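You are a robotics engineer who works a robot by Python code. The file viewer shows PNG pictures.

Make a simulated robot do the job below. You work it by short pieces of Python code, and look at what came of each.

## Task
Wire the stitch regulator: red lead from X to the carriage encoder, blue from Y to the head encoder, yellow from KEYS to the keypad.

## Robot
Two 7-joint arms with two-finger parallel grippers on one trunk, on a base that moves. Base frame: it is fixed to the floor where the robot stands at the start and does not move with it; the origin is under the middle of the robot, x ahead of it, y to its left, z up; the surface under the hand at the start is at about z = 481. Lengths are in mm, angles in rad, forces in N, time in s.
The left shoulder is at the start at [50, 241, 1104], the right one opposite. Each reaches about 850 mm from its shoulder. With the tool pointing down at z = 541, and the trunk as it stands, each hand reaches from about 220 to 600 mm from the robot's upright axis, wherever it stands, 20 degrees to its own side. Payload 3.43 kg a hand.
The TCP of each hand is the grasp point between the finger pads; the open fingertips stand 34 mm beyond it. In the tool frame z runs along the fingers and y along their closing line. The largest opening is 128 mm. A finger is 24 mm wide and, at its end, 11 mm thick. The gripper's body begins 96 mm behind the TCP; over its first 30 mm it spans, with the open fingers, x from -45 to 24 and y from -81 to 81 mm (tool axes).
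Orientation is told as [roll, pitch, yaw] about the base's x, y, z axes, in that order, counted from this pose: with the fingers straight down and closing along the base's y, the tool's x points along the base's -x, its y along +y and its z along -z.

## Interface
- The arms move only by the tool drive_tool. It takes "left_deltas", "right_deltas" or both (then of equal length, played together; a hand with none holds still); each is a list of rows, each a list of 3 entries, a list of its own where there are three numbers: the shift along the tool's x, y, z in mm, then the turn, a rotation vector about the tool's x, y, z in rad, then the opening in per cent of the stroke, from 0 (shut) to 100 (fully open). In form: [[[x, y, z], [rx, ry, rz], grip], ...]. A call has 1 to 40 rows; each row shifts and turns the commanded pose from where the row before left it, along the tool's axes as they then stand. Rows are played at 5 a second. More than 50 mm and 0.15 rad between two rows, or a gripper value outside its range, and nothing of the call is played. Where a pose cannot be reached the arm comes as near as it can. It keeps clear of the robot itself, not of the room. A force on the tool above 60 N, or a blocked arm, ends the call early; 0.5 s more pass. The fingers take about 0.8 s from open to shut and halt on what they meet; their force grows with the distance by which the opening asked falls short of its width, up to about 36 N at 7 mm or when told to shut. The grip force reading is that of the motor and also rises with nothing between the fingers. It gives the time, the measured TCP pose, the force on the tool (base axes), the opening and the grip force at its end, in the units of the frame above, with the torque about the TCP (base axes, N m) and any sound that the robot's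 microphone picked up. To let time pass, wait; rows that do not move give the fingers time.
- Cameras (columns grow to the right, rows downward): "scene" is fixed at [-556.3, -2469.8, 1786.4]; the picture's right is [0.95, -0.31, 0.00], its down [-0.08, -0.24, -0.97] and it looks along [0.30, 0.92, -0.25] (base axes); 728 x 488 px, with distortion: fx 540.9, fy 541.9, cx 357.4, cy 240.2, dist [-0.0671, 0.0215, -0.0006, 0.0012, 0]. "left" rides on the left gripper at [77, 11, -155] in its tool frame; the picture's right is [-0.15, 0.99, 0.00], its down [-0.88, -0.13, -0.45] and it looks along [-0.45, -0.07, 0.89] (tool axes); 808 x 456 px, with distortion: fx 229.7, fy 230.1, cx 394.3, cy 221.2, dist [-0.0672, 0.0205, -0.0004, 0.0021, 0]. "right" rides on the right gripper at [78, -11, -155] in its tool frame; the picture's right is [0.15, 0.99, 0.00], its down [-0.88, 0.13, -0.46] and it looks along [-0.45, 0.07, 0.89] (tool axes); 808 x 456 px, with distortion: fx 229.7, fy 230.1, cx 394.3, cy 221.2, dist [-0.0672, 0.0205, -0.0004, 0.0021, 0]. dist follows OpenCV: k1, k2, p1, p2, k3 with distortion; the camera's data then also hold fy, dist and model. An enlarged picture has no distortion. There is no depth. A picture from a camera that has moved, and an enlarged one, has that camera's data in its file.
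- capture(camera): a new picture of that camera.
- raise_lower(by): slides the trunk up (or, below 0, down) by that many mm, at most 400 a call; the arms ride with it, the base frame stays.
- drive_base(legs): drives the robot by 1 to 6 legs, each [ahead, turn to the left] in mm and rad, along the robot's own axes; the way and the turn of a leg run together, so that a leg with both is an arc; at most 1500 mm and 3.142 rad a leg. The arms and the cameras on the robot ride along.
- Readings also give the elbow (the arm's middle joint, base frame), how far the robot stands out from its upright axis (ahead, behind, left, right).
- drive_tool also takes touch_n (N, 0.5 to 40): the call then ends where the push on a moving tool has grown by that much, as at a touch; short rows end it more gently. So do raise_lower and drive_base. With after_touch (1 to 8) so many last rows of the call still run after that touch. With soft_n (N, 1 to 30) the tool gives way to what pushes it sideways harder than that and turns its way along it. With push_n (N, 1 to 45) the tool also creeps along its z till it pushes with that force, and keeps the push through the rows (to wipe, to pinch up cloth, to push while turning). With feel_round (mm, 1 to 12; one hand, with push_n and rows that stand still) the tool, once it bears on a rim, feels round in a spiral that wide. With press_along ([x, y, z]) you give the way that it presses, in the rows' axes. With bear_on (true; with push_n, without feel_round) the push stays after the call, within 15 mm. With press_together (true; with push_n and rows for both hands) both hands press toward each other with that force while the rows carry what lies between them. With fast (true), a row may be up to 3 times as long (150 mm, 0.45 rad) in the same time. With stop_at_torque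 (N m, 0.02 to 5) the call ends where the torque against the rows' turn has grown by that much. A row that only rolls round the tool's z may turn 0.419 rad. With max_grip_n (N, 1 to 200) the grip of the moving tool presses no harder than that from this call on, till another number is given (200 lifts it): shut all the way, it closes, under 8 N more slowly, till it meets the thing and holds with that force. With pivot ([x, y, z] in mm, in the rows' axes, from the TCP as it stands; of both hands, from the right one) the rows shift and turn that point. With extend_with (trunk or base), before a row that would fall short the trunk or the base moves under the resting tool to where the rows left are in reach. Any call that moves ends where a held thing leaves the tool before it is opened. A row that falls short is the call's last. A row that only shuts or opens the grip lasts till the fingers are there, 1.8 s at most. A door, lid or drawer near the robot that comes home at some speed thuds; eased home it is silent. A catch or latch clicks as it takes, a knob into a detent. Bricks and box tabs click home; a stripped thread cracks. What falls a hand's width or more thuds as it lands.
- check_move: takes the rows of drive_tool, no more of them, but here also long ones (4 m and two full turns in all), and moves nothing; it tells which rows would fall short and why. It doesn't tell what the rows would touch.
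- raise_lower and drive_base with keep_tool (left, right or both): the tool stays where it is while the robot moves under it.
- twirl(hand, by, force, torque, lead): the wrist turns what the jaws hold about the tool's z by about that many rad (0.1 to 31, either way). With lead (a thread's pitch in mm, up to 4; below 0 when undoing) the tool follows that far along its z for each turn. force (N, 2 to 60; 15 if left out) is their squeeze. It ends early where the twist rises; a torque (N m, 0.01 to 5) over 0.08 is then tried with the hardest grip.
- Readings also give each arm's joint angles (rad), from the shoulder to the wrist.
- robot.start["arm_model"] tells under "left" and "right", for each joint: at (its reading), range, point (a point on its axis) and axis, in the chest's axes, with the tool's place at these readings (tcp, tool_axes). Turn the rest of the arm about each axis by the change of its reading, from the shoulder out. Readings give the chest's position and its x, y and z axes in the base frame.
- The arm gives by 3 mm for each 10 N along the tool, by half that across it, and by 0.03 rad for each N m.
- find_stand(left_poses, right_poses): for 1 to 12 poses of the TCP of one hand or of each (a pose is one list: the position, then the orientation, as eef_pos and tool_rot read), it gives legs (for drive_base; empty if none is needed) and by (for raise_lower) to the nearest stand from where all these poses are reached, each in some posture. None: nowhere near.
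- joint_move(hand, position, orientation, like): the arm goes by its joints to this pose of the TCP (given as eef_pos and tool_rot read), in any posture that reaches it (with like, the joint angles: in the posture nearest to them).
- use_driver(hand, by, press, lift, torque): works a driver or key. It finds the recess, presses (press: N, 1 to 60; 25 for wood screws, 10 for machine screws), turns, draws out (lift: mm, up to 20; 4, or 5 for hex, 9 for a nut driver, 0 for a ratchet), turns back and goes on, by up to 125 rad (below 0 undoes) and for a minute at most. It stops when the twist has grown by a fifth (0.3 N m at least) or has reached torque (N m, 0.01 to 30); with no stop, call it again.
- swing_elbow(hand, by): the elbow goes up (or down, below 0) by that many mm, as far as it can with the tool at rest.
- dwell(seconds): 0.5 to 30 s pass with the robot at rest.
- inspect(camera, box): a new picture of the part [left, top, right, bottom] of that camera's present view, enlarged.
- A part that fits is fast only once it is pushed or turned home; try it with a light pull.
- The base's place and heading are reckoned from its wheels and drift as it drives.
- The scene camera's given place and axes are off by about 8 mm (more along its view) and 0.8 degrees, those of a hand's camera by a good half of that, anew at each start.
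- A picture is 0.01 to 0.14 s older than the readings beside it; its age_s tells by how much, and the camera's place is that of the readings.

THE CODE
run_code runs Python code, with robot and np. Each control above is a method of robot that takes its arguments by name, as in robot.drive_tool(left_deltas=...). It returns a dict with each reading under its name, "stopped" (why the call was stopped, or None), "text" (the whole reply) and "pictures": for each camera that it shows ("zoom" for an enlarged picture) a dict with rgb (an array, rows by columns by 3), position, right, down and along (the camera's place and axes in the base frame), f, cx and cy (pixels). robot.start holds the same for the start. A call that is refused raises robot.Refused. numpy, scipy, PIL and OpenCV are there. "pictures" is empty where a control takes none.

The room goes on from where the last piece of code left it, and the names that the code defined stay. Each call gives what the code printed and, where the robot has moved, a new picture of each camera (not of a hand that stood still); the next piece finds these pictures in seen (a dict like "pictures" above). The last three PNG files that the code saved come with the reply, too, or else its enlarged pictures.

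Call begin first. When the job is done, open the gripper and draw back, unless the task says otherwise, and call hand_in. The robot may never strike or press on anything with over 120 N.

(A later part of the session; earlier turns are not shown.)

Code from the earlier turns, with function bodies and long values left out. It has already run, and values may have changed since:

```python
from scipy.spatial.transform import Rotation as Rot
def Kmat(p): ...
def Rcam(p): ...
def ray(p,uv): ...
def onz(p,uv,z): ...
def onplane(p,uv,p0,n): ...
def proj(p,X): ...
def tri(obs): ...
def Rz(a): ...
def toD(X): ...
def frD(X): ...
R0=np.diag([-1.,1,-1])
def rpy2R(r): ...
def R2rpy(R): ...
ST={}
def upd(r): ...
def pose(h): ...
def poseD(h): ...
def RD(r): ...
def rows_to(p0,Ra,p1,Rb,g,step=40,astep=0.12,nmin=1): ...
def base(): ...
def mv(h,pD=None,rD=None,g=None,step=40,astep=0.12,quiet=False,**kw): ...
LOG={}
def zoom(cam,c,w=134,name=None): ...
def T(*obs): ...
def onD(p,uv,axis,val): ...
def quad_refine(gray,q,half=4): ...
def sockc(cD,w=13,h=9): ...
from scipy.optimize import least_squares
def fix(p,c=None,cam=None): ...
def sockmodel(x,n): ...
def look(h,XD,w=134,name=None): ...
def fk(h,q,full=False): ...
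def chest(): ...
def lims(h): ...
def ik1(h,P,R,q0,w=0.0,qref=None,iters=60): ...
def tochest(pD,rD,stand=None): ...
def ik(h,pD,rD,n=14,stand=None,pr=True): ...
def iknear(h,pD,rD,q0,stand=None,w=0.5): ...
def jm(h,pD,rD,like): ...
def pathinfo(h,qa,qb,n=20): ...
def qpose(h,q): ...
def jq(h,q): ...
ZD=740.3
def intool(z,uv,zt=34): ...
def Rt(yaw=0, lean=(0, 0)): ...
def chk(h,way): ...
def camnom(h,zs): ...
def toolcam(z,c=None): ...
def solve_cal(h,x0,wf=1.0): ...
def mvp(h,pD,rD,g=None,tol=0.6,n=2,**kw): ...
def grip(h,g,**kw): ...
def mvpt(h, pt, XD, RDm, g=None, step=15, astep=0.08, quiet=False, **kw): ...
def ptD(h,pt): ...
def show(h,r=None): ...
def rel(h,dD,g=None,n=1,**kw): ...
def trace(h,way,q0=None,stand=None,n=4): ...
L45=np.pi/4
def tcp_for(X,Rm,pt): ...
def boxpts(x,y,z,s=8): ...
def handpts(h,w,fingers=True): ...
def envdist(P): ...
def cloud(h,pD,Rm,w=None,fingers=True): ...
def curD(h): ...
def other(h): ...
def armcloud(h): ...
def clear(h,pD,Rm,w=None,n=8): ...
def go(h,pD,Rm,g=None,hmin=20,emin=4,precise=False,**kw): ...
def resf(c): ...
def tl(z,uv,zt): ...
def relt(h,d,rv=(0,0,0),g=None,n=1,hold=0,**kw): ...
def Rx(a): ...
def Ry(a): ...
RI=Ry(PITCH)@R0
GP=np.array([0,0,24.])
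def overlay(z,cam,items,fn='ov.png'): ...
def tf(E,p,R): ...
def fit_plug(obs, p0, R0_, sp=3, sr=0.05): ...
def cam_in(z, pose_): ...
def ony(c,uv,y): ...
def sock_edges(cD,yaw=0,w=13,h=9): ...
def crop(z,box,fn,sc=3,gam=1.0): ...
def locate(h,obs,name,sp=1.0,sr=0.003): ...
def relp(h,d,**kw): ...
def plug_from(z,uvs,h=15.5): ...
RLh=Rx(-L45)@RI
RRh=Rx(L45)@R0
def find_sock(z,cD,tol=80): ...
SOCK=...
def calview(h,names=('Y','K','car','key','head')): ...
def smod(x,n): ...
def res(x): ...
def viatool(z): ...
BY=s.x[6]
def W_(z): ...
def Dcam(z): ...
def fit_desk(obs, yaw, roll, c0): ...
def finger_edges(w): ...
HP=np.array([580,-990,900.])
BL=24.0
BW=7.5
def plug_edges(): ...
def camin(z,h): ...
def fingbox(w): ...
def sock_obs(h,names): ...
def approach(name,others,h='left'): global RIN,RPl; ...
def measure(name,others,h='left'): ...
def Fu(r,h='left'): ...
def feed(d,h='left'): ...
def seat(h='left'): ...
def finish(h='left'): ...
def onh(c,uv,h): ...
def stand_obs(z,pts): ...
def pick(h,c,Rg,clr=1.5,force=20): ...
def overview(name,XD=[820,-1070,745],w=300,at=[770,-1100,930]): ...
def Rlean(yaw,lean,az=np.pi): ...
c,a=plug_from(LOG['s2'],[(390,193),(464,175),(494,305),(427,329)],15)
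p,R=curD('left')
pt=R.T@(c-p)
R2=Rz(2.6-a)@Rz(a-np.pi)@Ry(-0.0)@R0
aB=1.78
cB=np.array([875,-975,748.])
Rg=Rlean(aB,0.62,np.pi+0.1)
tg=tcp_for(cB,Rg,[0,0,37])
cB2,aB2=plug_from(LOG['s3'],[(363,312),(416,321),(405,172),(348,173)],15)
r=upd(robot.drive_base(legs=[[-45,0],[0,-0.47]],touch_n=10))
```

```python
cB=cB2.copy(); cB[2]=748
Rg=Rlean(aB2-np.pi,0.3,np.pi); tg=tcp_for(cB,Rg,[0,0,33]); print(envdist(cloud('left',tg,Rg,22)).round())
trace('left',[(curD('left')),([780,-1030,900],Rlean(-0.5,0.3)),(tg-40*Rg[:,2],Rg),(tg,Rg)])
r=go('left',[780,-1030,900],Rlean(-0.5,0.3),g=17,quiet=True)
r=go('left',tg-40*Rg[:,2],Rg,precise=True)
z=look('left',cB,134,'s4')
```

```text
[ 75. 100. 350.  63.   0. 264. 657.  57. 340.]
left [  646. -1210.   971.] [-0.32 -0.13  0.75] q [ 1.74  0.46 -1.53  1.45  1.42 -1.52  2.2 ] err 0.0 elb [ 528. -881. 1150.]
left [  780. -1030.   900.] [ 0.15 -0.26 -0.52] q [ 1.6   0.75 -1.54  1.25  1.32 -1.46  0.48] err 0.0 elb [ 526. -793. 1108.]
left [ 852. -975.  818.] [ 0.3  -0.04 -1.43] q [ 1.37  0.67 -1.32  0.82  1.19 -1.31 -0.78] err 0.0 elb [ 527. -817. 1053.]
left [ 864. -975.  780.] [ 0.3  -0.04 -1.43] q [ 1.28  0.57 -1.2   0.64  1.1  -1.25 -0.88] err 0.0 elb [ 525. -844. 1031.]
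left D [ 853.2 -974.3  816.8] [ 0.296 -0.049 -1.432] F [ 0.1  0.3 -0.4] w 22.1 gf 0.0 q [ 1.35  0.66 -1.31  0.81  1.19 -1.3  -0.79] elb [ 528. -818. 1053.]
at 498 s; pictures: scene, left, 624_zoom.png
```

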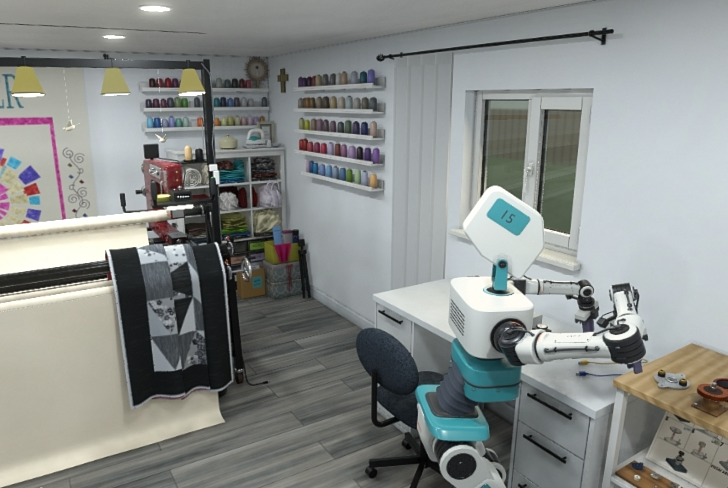

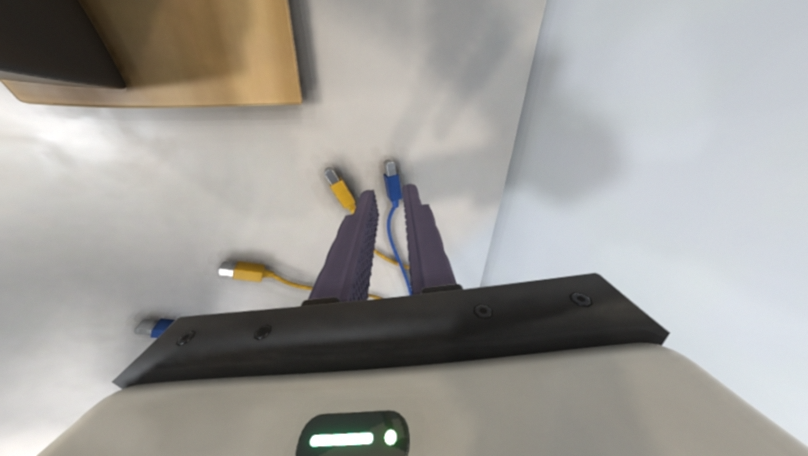

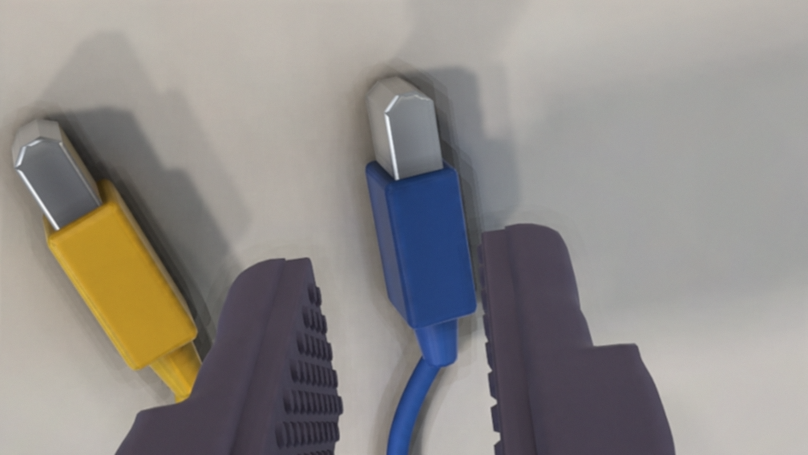

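```python
c,a=plug_from(LOG['s4'],[(387,182),(458,168),(477,311),(414,330)],15); c[2]=ZD+7.5
Rg=Rlean(a-np.pi,0.27,a+np.pi/2)
r=mv('left',tcp_for(c,Rg,[0,0,33])-34*Rg[:,2],Rg,quiet=True)
r=pick('left',c,Rg)
p,R=curD('left'); pt=R.T@(c-p); print(pt)
r=rel('left',[-8,0,55],n=6,touch_n=3)
R2=Rt(2.25-np.pi)
r=go('left',tcp_for([738,-970,800],R2,pt),R2,step=10,touch_n=3)
r=go('left',tcp_for([735,-968,755],R2,pt),R2,step=8,quiet=True,emin=2)
r=rel('left',[0,0,-7],n=7,touch_n=2.5)
r=grip('left',18)
r=relt('left',[0,0,-60],n=4)
Rg=Rt(2.69-np.pi)
r=go('left',[724,-1045,815],Rg,precise=True)
z=look('left',[728,-1045,750],134,'s5')
```

```text
centre [ 876.113 -974.811  755.3  ] dir 1.7239087554387729 len 25.524232545496826 wid 11.765846478593293 11.230223266592033
left D [ 867.5 -976.   781.2] [ 0.269  0.003 -1.419] F [0.6 0.6 0.3] w 12.5 gf 19.4 q [ 1.35  0.46 -1.31  0.43  1.18 -1.24 -0.95] elb [ 525. -877. 1047.]
[-0.241 -0.508 34.505]
left D [ 859.6 -976.   836.8] [ 0.269  0.003 -1.419] F [1.6 0.3 0.6] w 11.9 gf 18.7 q [ 1.41  0.56 -1.29  0.65  1.16 -1.37 -0.86] elb [ 531. -850. 1064.]
left D [ 738.4 -969.1  835.4] [ 0.003 -0.001 -0.892] F [-0.6  0.1 -0.3] w 11.8 gf 17.9 q [ 1.34  0.83 -1.26  1.19  1.37 -1.64 -0.09] elb [ 516. -766. 1055.]
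left D [ 734.8 -969.2  784.3] [-0.004 -0.003 -0.893] F [ 0.3 -0.7  0.4] w 11.8 gf 17.3 q [ 1.26  0.83 -1.3   1.17  1.37 -1.53 -0.1 ] elb [ 514. -767. 1036.]
   > stopped in row 7 (left hand): the force on the tool changed by as much as was asked; the commanded pose now lies on the row's line, as far along as the tool got
left D [ 734.8 -969.2  784.3] [-0.004 -0.003 -0.893] F [-0.1 -0.6 -0.3] w 22.6 gf 0.1 q [ 1.26  0.83 -1.3   1.17  1.37 -1.53 -0.1 ] elb [ 514. -767. 1036.]
left D [ 735.4 -968.1  844.8] [-0.004 -0.005 -0.893] F [-0.5  0.2  1.3] w 22.6 gf 0.0 q [ 1.35  0.84 -1.26  1.2   1.39 -1.66 -0.08] elb [ 518. -762. 1059.]
left D [  724.  -1044.8   815.1] [ 0.001 -0.006 -0.447] F [-0.8 -0.1 -1. ] w 22.6 gf 0.1 q [ 1.33  0.66 -1.29  1.13  1.34 -1.61  0.48] elb [ 525. -816. 1045.]
at 520 s; pictures: scene, left, 641_zoom.png
```

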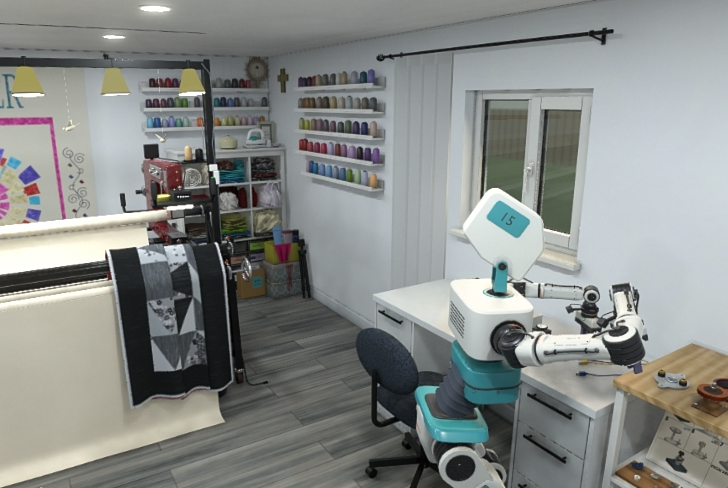

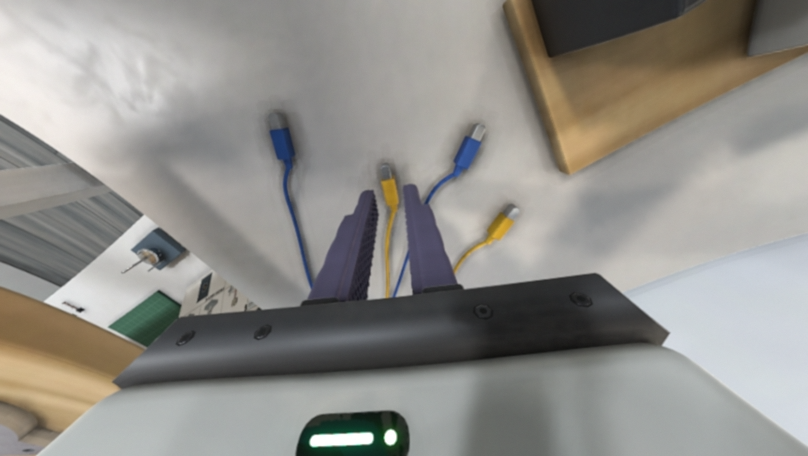

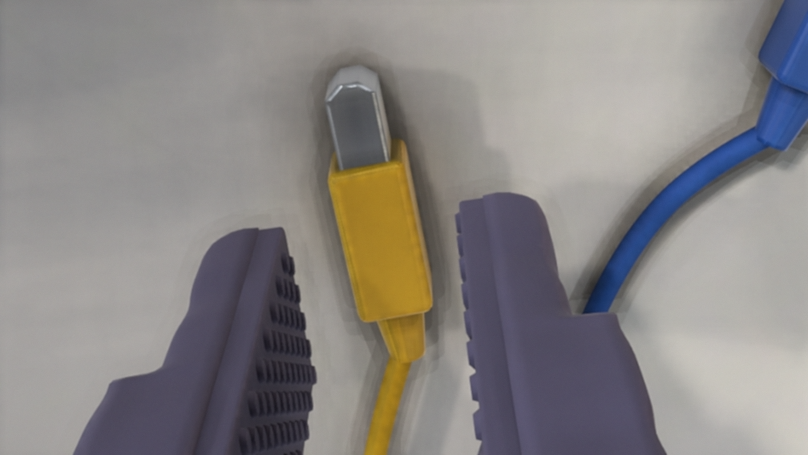

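```python
c,a=plug_from(LOG['s5'],[(328,174),(402,162),(434,311),(359,323)],15); c[2]=ZD+7.5
Rg=Rt(a-np.pi)
r=mv('left',tcp_for(c,Rg,[0,0,28])-34*Rg[:,2],Rg,quiet=True)
r=pick('left',c,Rg)
p,R=curD('left'); pt=R.T@(c-p); print(pt)
r=rel('left',[10,10,70],n=7,touch_n=3)
R2=Rt(2.1-np.pi)
r=go('left',tcp_for([790,-965,810],R2,pt),R2,step=10,touch_n=3)
r=go('left',tcp_for([783,-962,755],R2,pt),R2,step=8,quiet=True,emin=2)
r=rel('left',[0,0,-7],n=7,touch_n=2.5)
r=grip('left',17)
r=relt('left',[0,0,-70],n=4)
r=go('left',[780,-1080,930],Ry(-0.35)@R0,g=100)
upd(robot.dwell(seconds=0.5))
z=look('left',[800,-1090,745],330,'s6')
```

```text
centre [  725.807 -1046.988   755.3  ] dir 2.734524717393371 len 25.591351032764802 wid 11.647466768026117 12.453568733809348
left D [  725.1 -1047.    775. ] [-0.006 -0.002 -0.402] F [ 0.4 -0.3  0.5] w 11.8 gf 16.2 q [ 1.27  0.63 -1.29  1.08  1.32 -1.54  0.49] elb [ 523. -823. 1027.]
[-0.569  0.394 27.199]
left D [  735.5 -1036.6   845.9] [-0.006 -0.002 -0.403] F [-0.   0.7  0. ] w 11.7 gf 20.6 q [ 1.38  0.66 -1.24  1.09  1.34 -1.68  0.47] elb [ 527. -822. 1053.]
left D [ 789.9 -965.4  837.5] [ 0.002  0.002 -1.045] F [ 0.7 -0.5  0. ] w 11.3 gf 21.0 q [ 1.4   0.67 -1.27  0.8   1.34 -1.62 -0.46] elb [ 530. -813. 1064.]
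left D [ 780.8 -961.4  775.5] [ 0.004  0.002 -1.045] F [ 1.  -1.1  0. ] w 11.3 gf 21.3 q [ 1.28  0.68 -1.26  0.82  1.32 -1.51 -0.45] elb [ 522. -814. 1035.]
left D [ 782.  -961.   775.1] [-0.005 -0.003 -1.041] F [-0.5  0.   1.5] w 21.2 gf 0.1 q [ 1.28  0.68 -1.26  0.81  1.33 -1.51 -0.46] elb [ 522. -814. 1035.]
left D [ 781.  -960.3  846.1] [-0.004 -0.003 -1.041] F [-0.   0.6 -0.4] w 21.2 gf 0.1 q [ 1.4   0.72 -1.27  0.88  1.36 -1.64 -0.43] elb [ 525. -805. 1064.]
left D [  782.2 -1080.3   929.5] [ 0.    -0.352  0.004] F [-0.3 -0.  -0.5] w 128.0 gf 0.1 q [ 1.47  0.59 -1.22  1.18  1.08 -1.62  0.99] elb [ 532. -840. 1086.]
at 541 s; pictures: scene, left, 656_zoom.png
```

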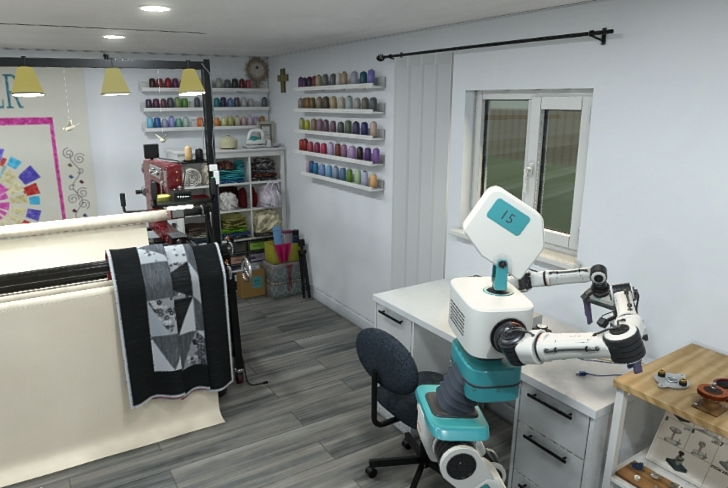

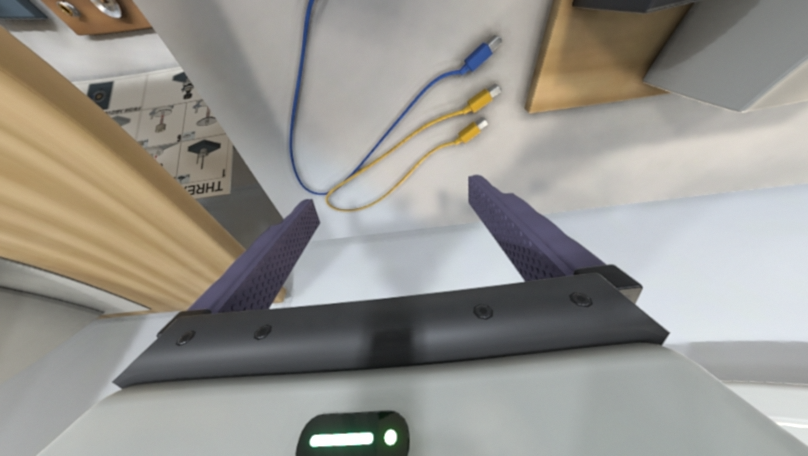

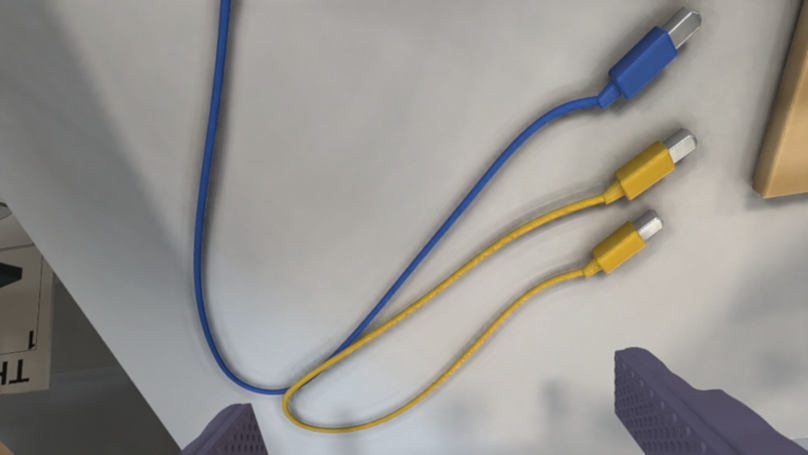

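```python
c=Dcam(LOG['s6'])
PL={}
for n,uvs in dict(B2=((627,92),(672,47)),Y2=((630,192),(668,162)),Y1=((606,266),(640,240))).items():
    a,b=onh(c,uvs[0],15),onh(c,uvs[1],15); PL[n]=((a+b)/2,np.arctan2(*(b-a)[1::-1])); print(n,PL[n])
cB,aB=PL['B2']
r=go('left',[750,-1010,880],Rt(-0.7),g=18,quiet=True)
r=go('left',[cB[0],cB[1],815],Rt(aB-np.pi),precise=True)
z=look('left',[cB[0],cB[1],750],134,'t1')
```

```text
B2 (array([ 737.532, -968.27 ,  755.3  ]), np.float64(2.2440621089650863))
Y2 (array([ 784.732, -961.552,  755.3  ]), np.float64(2.1698359952890587))
Y1 (array([ 824.771, -970.365,  755.3  ]), np.float64(2.195109184811939))
left D [ 737.  -968.3  815. ] [-0.006 -0.001 -0.899] F [-0.2 -0.6  0.1] w 22.8 gf 0.0 q [ 1.3   0.83 -1.26  1.18  1.36 -1.6  -0.1 ] elb [ 517. -764. 1044.]
at 547 s; pictures: scene, left, 665_zoom.png
```

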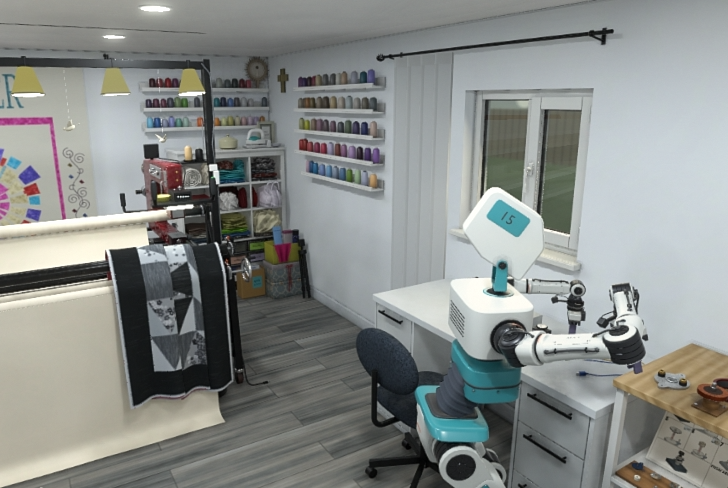

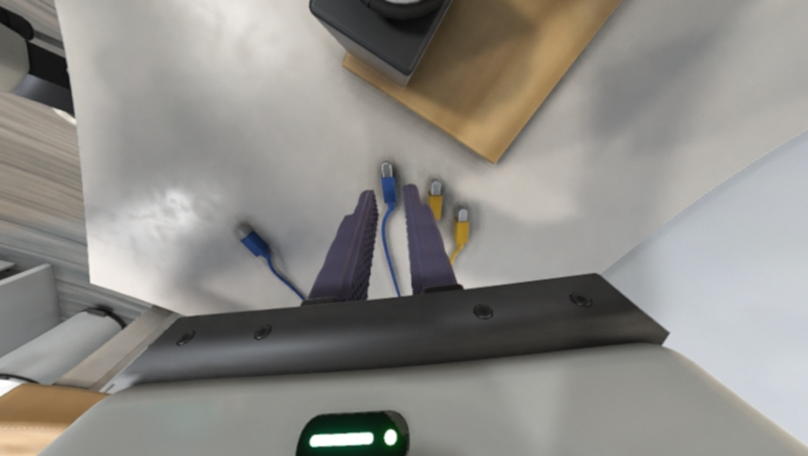

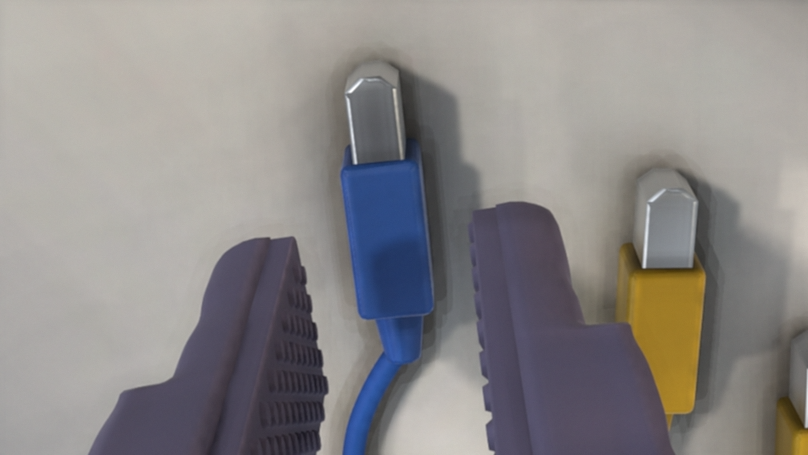

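```python
c,a=plug_from(LOG['t1'],[(340,169),(416,160),(435,313),(359,320)],15); c[2]=ZD+7.5
Rg=Rt(a-np.pi); print(envdist(cloud('left',tcp_for(c,Rg,[0,0,28]),Rg)).round())
r=mv('left',tcp_for(c,Rg,[0,0,28])-34*Rg[:,2],Rg,quiet=True)
r=pick('left',c,Rg)
p,R=curD('left'); pt=R.T@(c-p); print(pt)
r=rel('left',[-5,-10,25],n=4,touch_n=3)
R2=Rt(2.45-np.pi)
r=go('left',tcp_for([590,-1020,770],R2,pt),R2,step=10,touch_n=3)
r=go('left',tcp_for([590,-1020,754],R2,pt),R2,step=8,quiet=True,emin=2)
r=rel('left',[0,0,-6],n=6,touch_n=2.5)
r=grip('left',18)
r=relt('left',[0,0,-70],n=4)
r=go('left',[700,-1090,960],Ry(-0.3)@R0,g=100)
```

```text
centre [ 735.42  -969.871  755.3  ] dir 2.201836936241103 len 25.38656882407914 wid 11.764453391537495 12.376137621804187
[ 41.  96. 338.  43.   2. 244. 557. 149. 321.]
left D [ 735.2 -970.6  777.1] [-0.003 -0.002 -0.935] F [ 1.  -0.2  0.3] w 11.7 gf 16.1 q [ 1.23  0.81 -1.26  1.16  1.34 -1.53 -0.14] elb [ 512. -766. 1029.]
[ 0.535  0.752 29.297]
left D [ 729.  -979.9  800.9] [-0.002 -0.002 -0.937] F [ 0.6  0.  -0.1] w 11.7 gf 16.1 q [ 1.26  0.81 -1.25  1.2   1.34 -1.58 -0.1 ] elb [ 513. -768. 1039.]
left D [  590.7 -1020.9   800.1] [ 0.001 -0.004 -0.693] F [-1.3 -0.5 -0.1] w 11.4 gf 21.4 q [ 1.16  0.92 -1.25  1.82  1.33 -1.61  0.63] elb [ 499. -733. 1026.]
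left D [  589.4 -1021.    776.3] [-0.001  0.005 -0.693] F [-0.1  0.1  0.8] w 11.4 gf 21.6 q [ 1.12  0.91 -1.27  1.79  1.3  -1.57  0.62] elb [ 495. -738. 1018.]
left D [  589.4 -1021.1   776.2] [-0.001  0.005 -0.693] F [ 0.   0.2 -0.2] w 23.4 gf 0.0 q [ 1.12  0.91 -1.27  1.79  1.3  -1.57  0.62] elb [ 495. -738. 1018.]
left D [  589.  -1021.    846.7] [-0.001  0.005 -0.693] F [0.2 0.  0.5] w 23.4 gf 0.0 q [ 1.24  0.92 -1.21  1.83  1.41 -1.71  0.64] elb [ 506. -738. 1042.]
left D [  699.4 -1088.9   959.8] [-0.002 -0.301  0.003] F [-1.2  0.  -0.5] w 127.7 gf 0.1 q [ 1.48  0.65 -1.17  1.49  1.17 -1.81  1.2 ] elb [ 531. -821. 1088.]
at 567 s; pictures: scene, left
```

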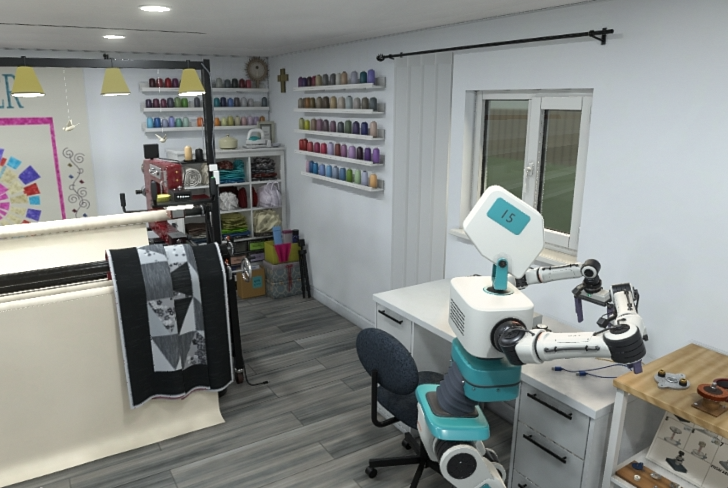

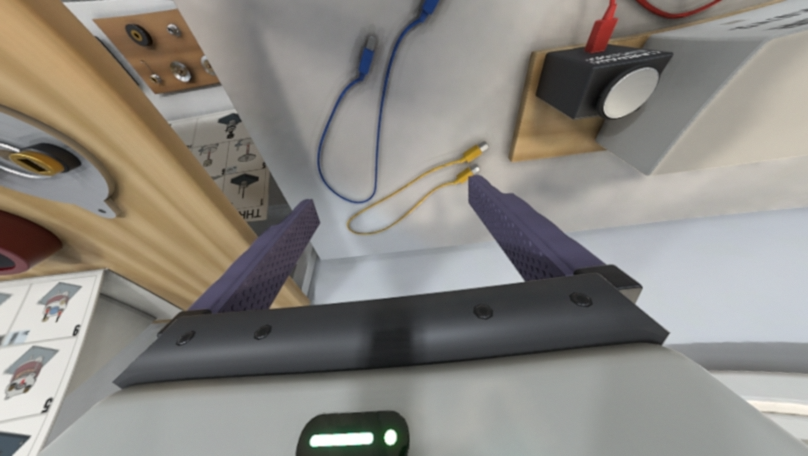

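```python
r=upd(robot.drive_base(legs=[[0,0.472],[42,0]],touch_n=10)); show('left',r); base()
def relocalize(views):
    obs=[]
    for pD,Rm in views:
        go('left',pD,Rm,quiet=True); upd(robot.dwell(seconds=0.5))
        p=robot.capture(camera='left')['pictures']['left']
        for n in FREE:
            uv=proj(fix(p,cam='left'),frD(SOCK[n]))[0]
            if not(100<uv[0]<700 and 25<uv[1]<300): continue
            z=zoom('left',uv,134); q=find_sock(W_(z),SOCK[n],tol=60)
            if q is not None: obs.append((W_(z),n,q))
    X0=SOCK['Y'].copy()
    def f(x,P): return frD(Rz(x[3])@(P-X0)+X0+x[:3])
    def res(x): return np.concatenate([(proj(c,[f(x,toD(m)) for m in sockc(SOCK[n],12.94,8.92)])-q).ravel() for c,n,q in obs])
    s=least_squares(res,np.zeros(4),x_scale=[1,1,1,.01],loss='soft_l1',f_scale=3); print([o[1] for o in obs],'shift',s.x,'rms',np.sqrt(np.mean(s.fun**2)))
    return s.x,X0
FREE=['Y','K','key','head']
x,X0=relocalize([([570,-690,880],Ry(-0.45)@R0),([585,-480,870],Ry(-0.3)@R0),([590,-600,870],Rz(0.4)@Ry(-0.3)@R0)])
```

```text
left D [ 689.2 -795.6  959.5] [-0.001 -0.301  0.475] F [-0.1  0.5  0.3] w 127.7 gf 0.1 q [ 1.48  0.65 -1.17  1.49  1.17 -1.8   1.2 ] elb [ 417. -632. 1091.]
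base D [  108.8 -1048.7     0. ] -0.005 chest [  109.7 -1047.7  1105.9] [-278.0, 123.0] [633.0, 280.0, 487.0, 533.0]
['Y', 'K', 'key', 'head', 'Y', 'K', 'key', 'K', 'key'] shift [ 0.464 -0.097 -0.21   0.001] rms 2.0289709807065277
at 579 s; pictures: scene, right, left, 698_zoom.png, 699_zoom.png, 700_zoom.png
```

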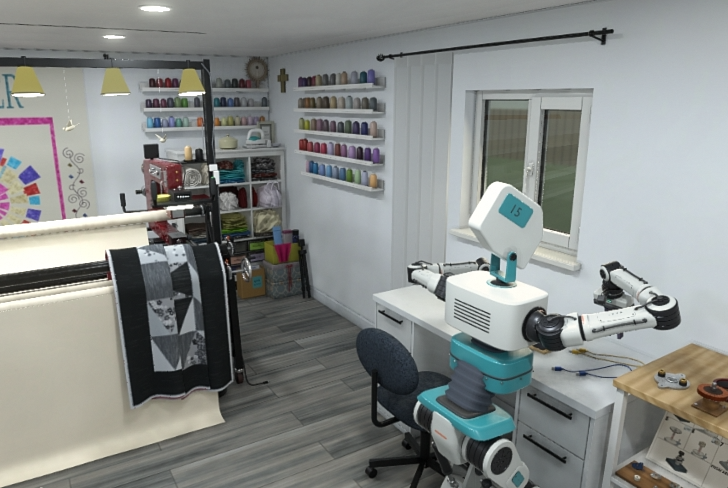

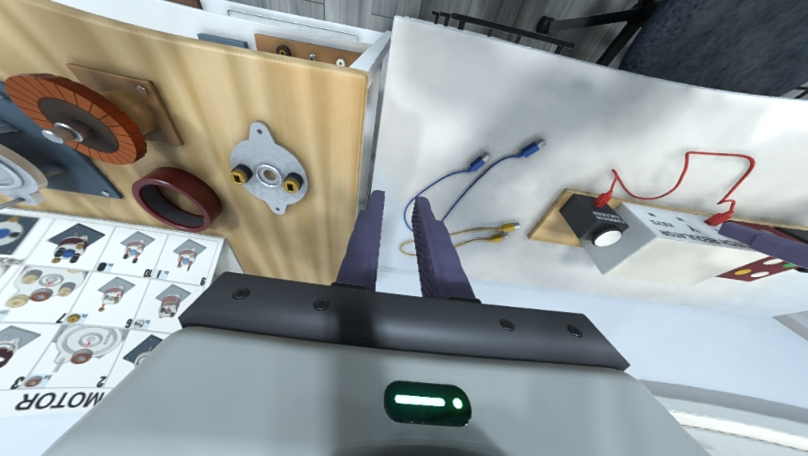

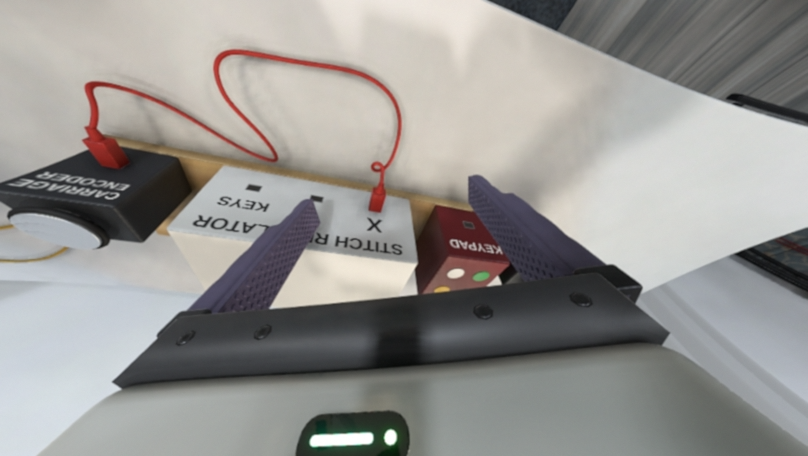

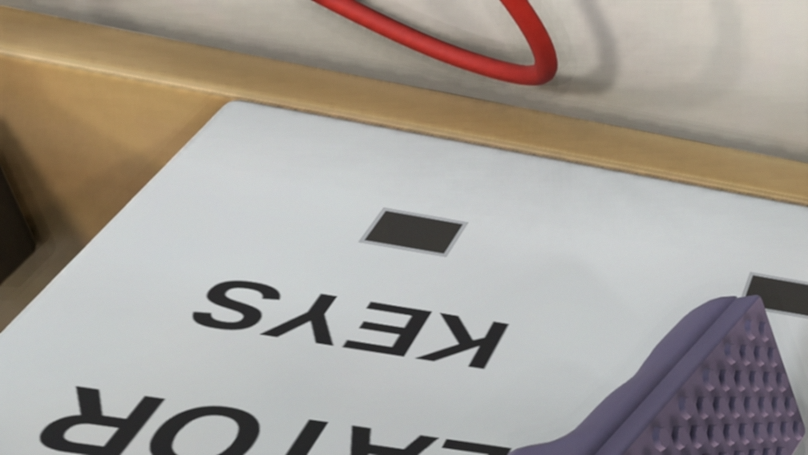

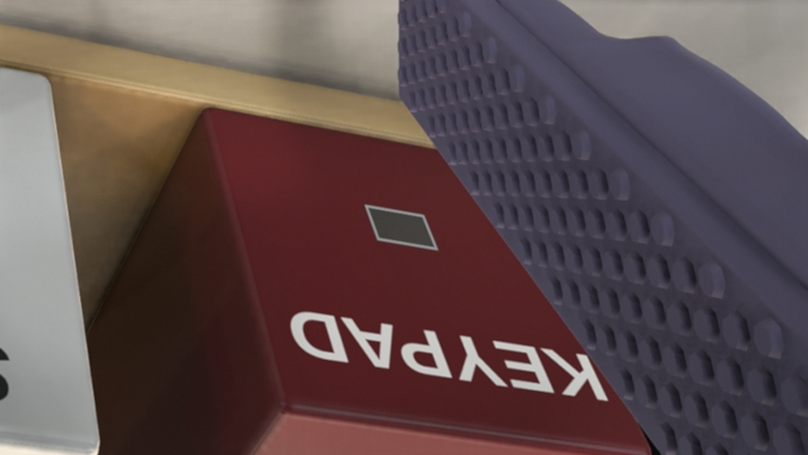

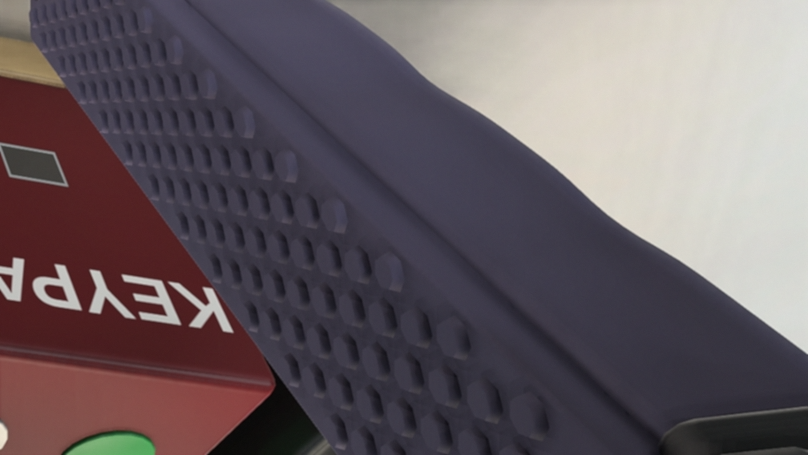

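```python
for n in SOCK: SOCK[n]=Rz(x[3])@(np.array(SOCK[n])-X0)+X0+x[:3]
BY+=x[3]
r=go('left',[540,-700,960],Rx(-0.4)@Ry(-0.25)@R0,g=24,quiet=True)
def dirv(a): return np.array([np.cos(a),np.sin(a),0])
def nose_hover(c,a,name):
    p0,R0_=curD('right'); y0=R2rpy(R0_)[2]
    go('right',[580,-1090,900],Rt((a+y0)/2),g=20,quiet=True)
    t=np.array([c[0],c[1],802.])+25.3*dirv(a)
    go('right',t,Rt(a),precise=True)
    return zoom('right',(402,178),134,name)
z=nose_hover([590,-1020],2.45,'u1')
```

```text
right D [  570.6 -1002.9   803.4] [-0.008  0.002  2.451] F [ 1.   0.  -0.7] w 25.9 gf 0.1 q [ 1.55  0.04 -1.78  1.34  1.6  -1.36 -1.16] elb [  470. -1281.  1100.]
at 588 s; pictures: scene, right, left, 709_zoom.png
```

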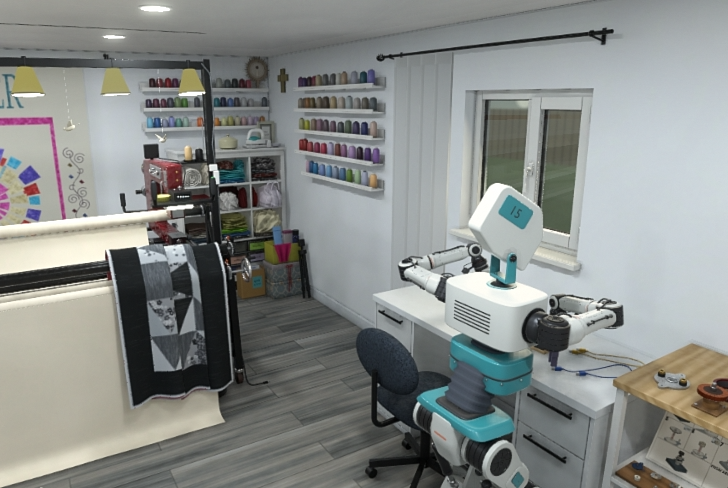

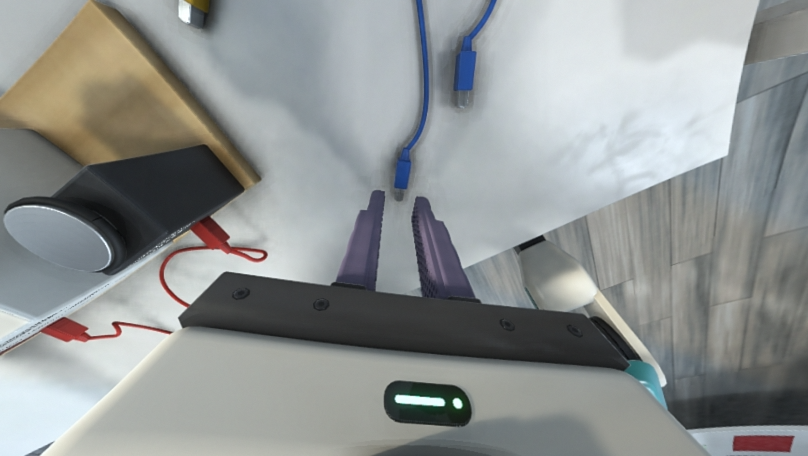

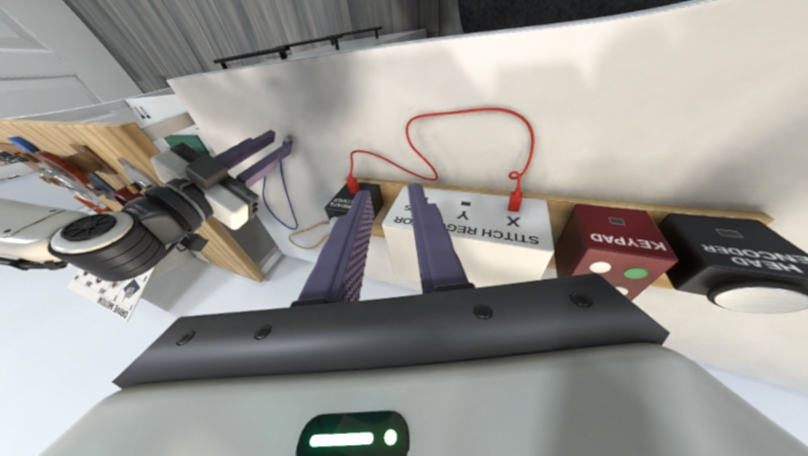

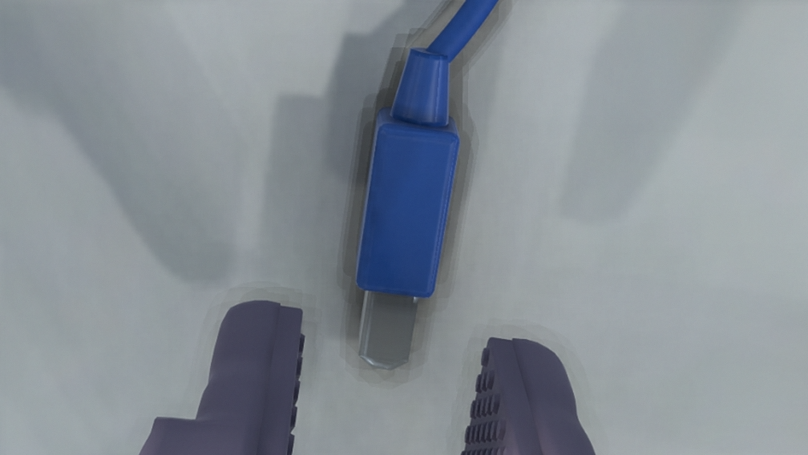

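```python
def nose_pick(z,uvs):
    zt=curD('right')[0][2]-(ZD+15)
    C=np.array([tl(z,uv,zt) for uv in uvs]); f=(C[0]+C[1])/2; b=(C[2]+C[3])/2; ang=np.arctan2(b[1]-f[1],b[0]-f[0]); print('front',f,'ang',ang,'len',np.linalg.norm(b-f))
    d=f-Rz(ang)@np.array([13.3,0,0])
    relt('right',[d[0],d[1],0],rv=[0,0,ang])
    r=relt('right',[0,0,curD('right')[0][2]-776.6],n=10,touch_n=3)
    r=grip('right',0,max_grip_n=32)
    r=relt('right',[0,0,-50],n=5)
    assert 5.5<ST['right_gripper_width']<8.5
def to_handover(a):
    PBc=[25.3,0,28.8]
    go('right',tcp_for([590,-1005,880],Rt(a/2),PBc),Rt(a/2),step=15,astep=0.09,quiet=True)
    go('right',tcp_for(HP,RRh,PBc),RRh,step=15,astep=0.08,precise=True)
    tg=tcp_for(HP-[4.5,0,0],RLh,GP)
    go('left',tg-45*RLh[:,2],RLh,g=24,precise=True,hmin=10)
    look('left',HP,134,'o1'); look('right',HP,134,'o2')
nose_pick(LOG['u1'],[(356,287),(433,298),(460,136),(378,125)])
to_handover(2.45)
```

```text
front [11.653  0.176 48.1  ] ang -0.024374760879664094 len 25.15614367379527
right D [  569.7 -1004.    801.8] [-0.008  0.006  2.473] F [-0.3 -0.   0.3] w 25.9 gf 0.0 q [ 1.55  0.04 -1.78  1.34  1.6  -1.36 -1.18] elb [  470. -1281.  1100.]
right D [  569.4 -1003.3   777.3] [-0.007  0.002  2.474] F [ 0.8 -0.4 -0.7] w 25.9 gf 0.1 q [ 1.51  0.03 -1.8   1.31  1.56 -1.33 -1.18] elb [  469. -1279.  1083.]
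right D [  569.3 -1003.2   777.3] [-0.007  0.002  2.474] F [0.2 0.5 0.4] w 7.0 gf 30.4 q [ 1.51  0.03 -1.8   1.31  1.56 -1.33 -1.18] elb [  469. -1279.  1083.]
right D [  567.6 -1005.4   827.9] [-0.007  0.002  2.475] F [ 0.5  0.8 -1.2] w 7.0 gf 30.6 q [ 1.61  0.04 -1.77  1.36  1.65 -1.39 -1.17] elb [  468. -1287.  1115.]
right D [  604.  -1010.2   921.1] [0.783 0.    0.003] F [ 0.9 -0.6 -0.6] w 7.0 gf 31.2 q [ 1.5   0.52 -1.53  1.56  1.98 -0.92  0.88] elb [  439. -1425.  1088.]
left D [ 557.8 -941.9  946.7] [-0.803 -0.178  0.181] F [ 0.2 -1.2  0.7] w 30.8 gf 0.0 q [ 1.09  1.03 -0.98  2.09  1.64 -1.04  1.05] elb [ 322. -554. 1030.]
at 608 s; pictures: scene, right, left, 727_zoom.png, 729_zoom.png
```

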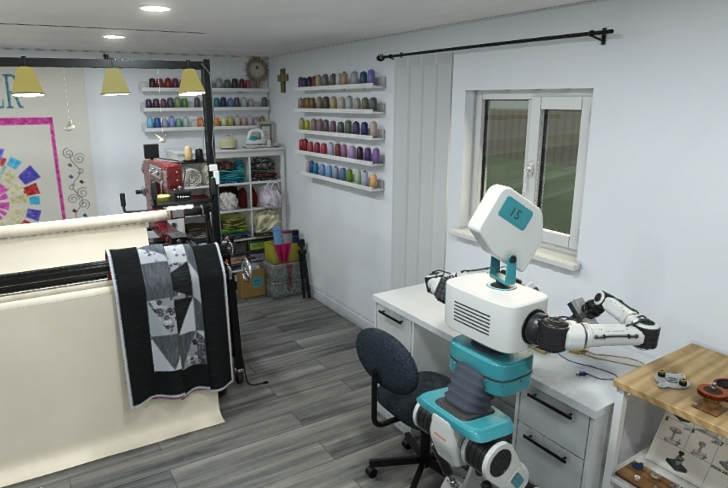

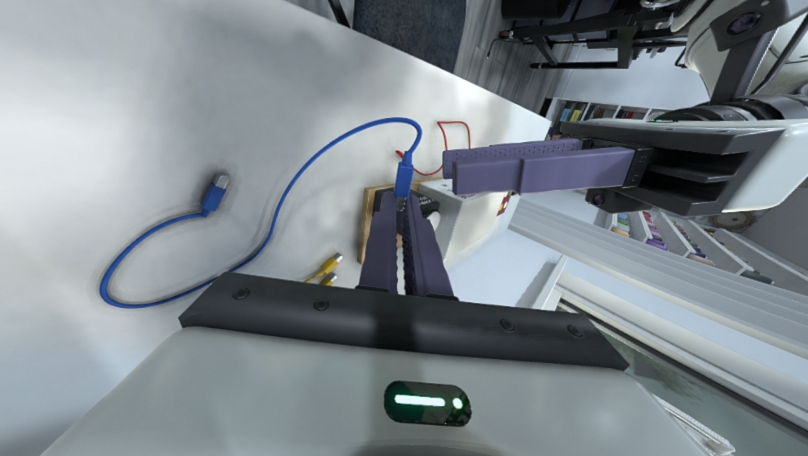

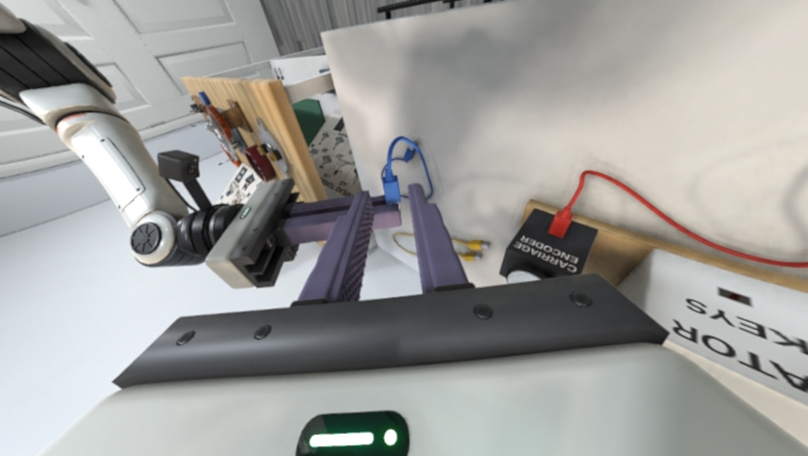

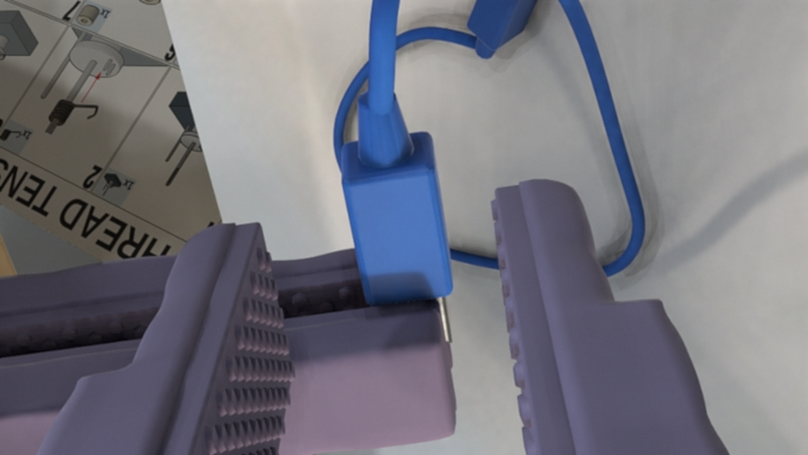

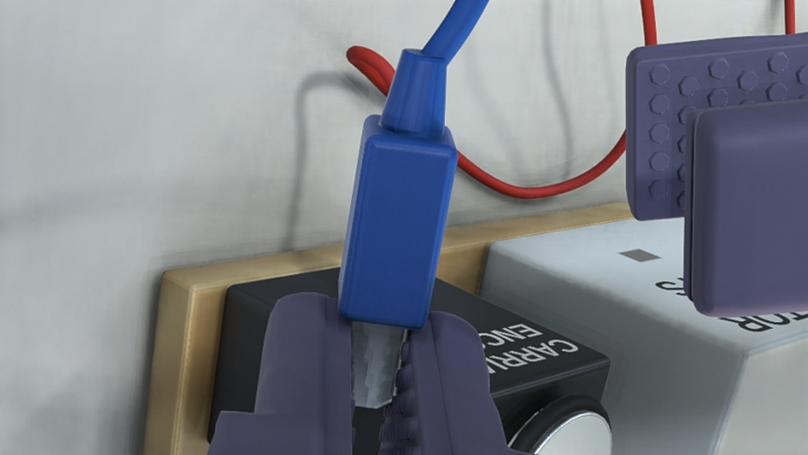

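```python
def take(u1,u2):
    z1,z2=LOG['o1'],LOG['o2']; c1,c2=Dcam(z1),Dcam(z2)
    m1=[(-BL,-BW,6),(-BL,BW,6),(0,-BW,6),(0,BW,6),(-BL,-BW,-6),(-BL,BW,-6)]; m2=[(-BL,-BW,-6),(-BL,-BW,6),(0,-BW,-6),(0,-BW,6)]
    obs=[(c1,m,u) for m,u in zip(m1,u1)]+[(c2,m,u) for m,u in zip(m2,u2)]
    pf,Rf=fit_plug(obs,ptD('right',[13.3,0,28.5]),Rx(-L45),sp=2,sr=0.05)
    pl,Rl=curD('left'); inl=Rl.T@(pf-pl); d=inl-[-17.3,0,27.8]; print('move',d,'rot',Rot.from_matrix(RI@Rl.T@Rf).as_rotvec())
    assert np.abs(d[:2]).max()<5 and 38<d[2]<52
    relt('left',[d[0],d[1],0]); r=relt('left',[0,0,d[2]],n=15,touch_n=3)
    assert not r['stopped']
    grip('left',0,max_grip_n=200); show('right')
    assert 13<ST['left_gripper_width']<15
    grip('right',22); relt('right',[-8,0,-22],n=3,hold=2)
    look('right',HP+[8,0,0],110,'o4'); zoom('left',(392,215),110,'o5')
    c4=camin(LOG['o4'],'left'); c5=toolcam(LOG['o5']); P0=np.array([-17.3,0.1,29.0])
    overlay(LOG['o4'],c4,[(tf(plug_edges(),P0,RI.T),'lime'),(fingbox(14),'cyan')],'ov.png')
    overlay(LOG['o5'],c5,[(tf(plug_edges(),P0,RI.T),'lime')],'ov2.png')
take([(343,180),(436,168),(367,306),(453,296),(342,143),(431,131)],[(363,137),(458,149),(337,316),(426,329)])
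```

```text
fit d [-0.347  1.005 -1.108 -0.012 -0.021 -0.027] res [-0.9  1.   1.4  1.  -3.2 -2.1 -0.3 -3.  -0.3 -0.5  2.1 -0.2  1.7  3.5 -2.6  3.7  2.7 -1.5 -0.4 -3.7]
move [ 2.459 -0.108 44.778] rot [-0.011 -0.018 -0.027]
left D [ 554.7 -943.3  946.8] [-0.803 -0.178  0.179] F [-0.2  0.9  0. ] w 30.8 gf 0.1 q [ 1.08  1.03 -0.98  2.1   1.64 -1.04  1.06] elb [ 316. -554. 1033.]
left D [ 567.  -973.3  915.5] [-0.803 -0.178  0.179] F [-0.4 -0.4 -0.7] w 30.8 gf 0.0 q [ 1.06  0.93 -1.06  2.06  1.52 -0.98  1.1 ] elb [ 337. -569. 1017.]
left D [ 566.8 -973.8  915.4] [-0.803 -0.175  0.179] F [-0.8  0.4  0.5] w 13.9 gf 35.9 q [ 1.06  0.93 -1.06  2.06  1.52 -0.99  1.1 ] elb [ 338. -570. 1014.]
right D [  604.3 -1010.3   921.1] [0.783 0.    0.002] F [ 1.7 -0.5  0.1] w 7.0 gf 30.3 q [ 1.5   0.52 -1.53  1.56  1.98 -0.92  0.88] elb [  439. -1424.  1088.]
right D [  604.2 -1010.3   921. ] [0.783 0.    0.002] F [ 0.1 -0.7 -0.2] w 27.9 gf 0.0 q [ 1.5   0.52 -1.53  1.56  1.98 -0.92  0.88] elb [  439. -1424.  1088.]
right D [  612.5 -1026.2   935.4] [0.783 0.    0.002] F [-1.7  0.1  0.5] w 27.9 gf 0.0 q [ 1.52  0.54 -1.5   1.54  2.01 -0.97  0.85] elb [  435. -1436.  1094.]
at 615 s; pictures: scene, right, left, ov.png, ov2.png
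```

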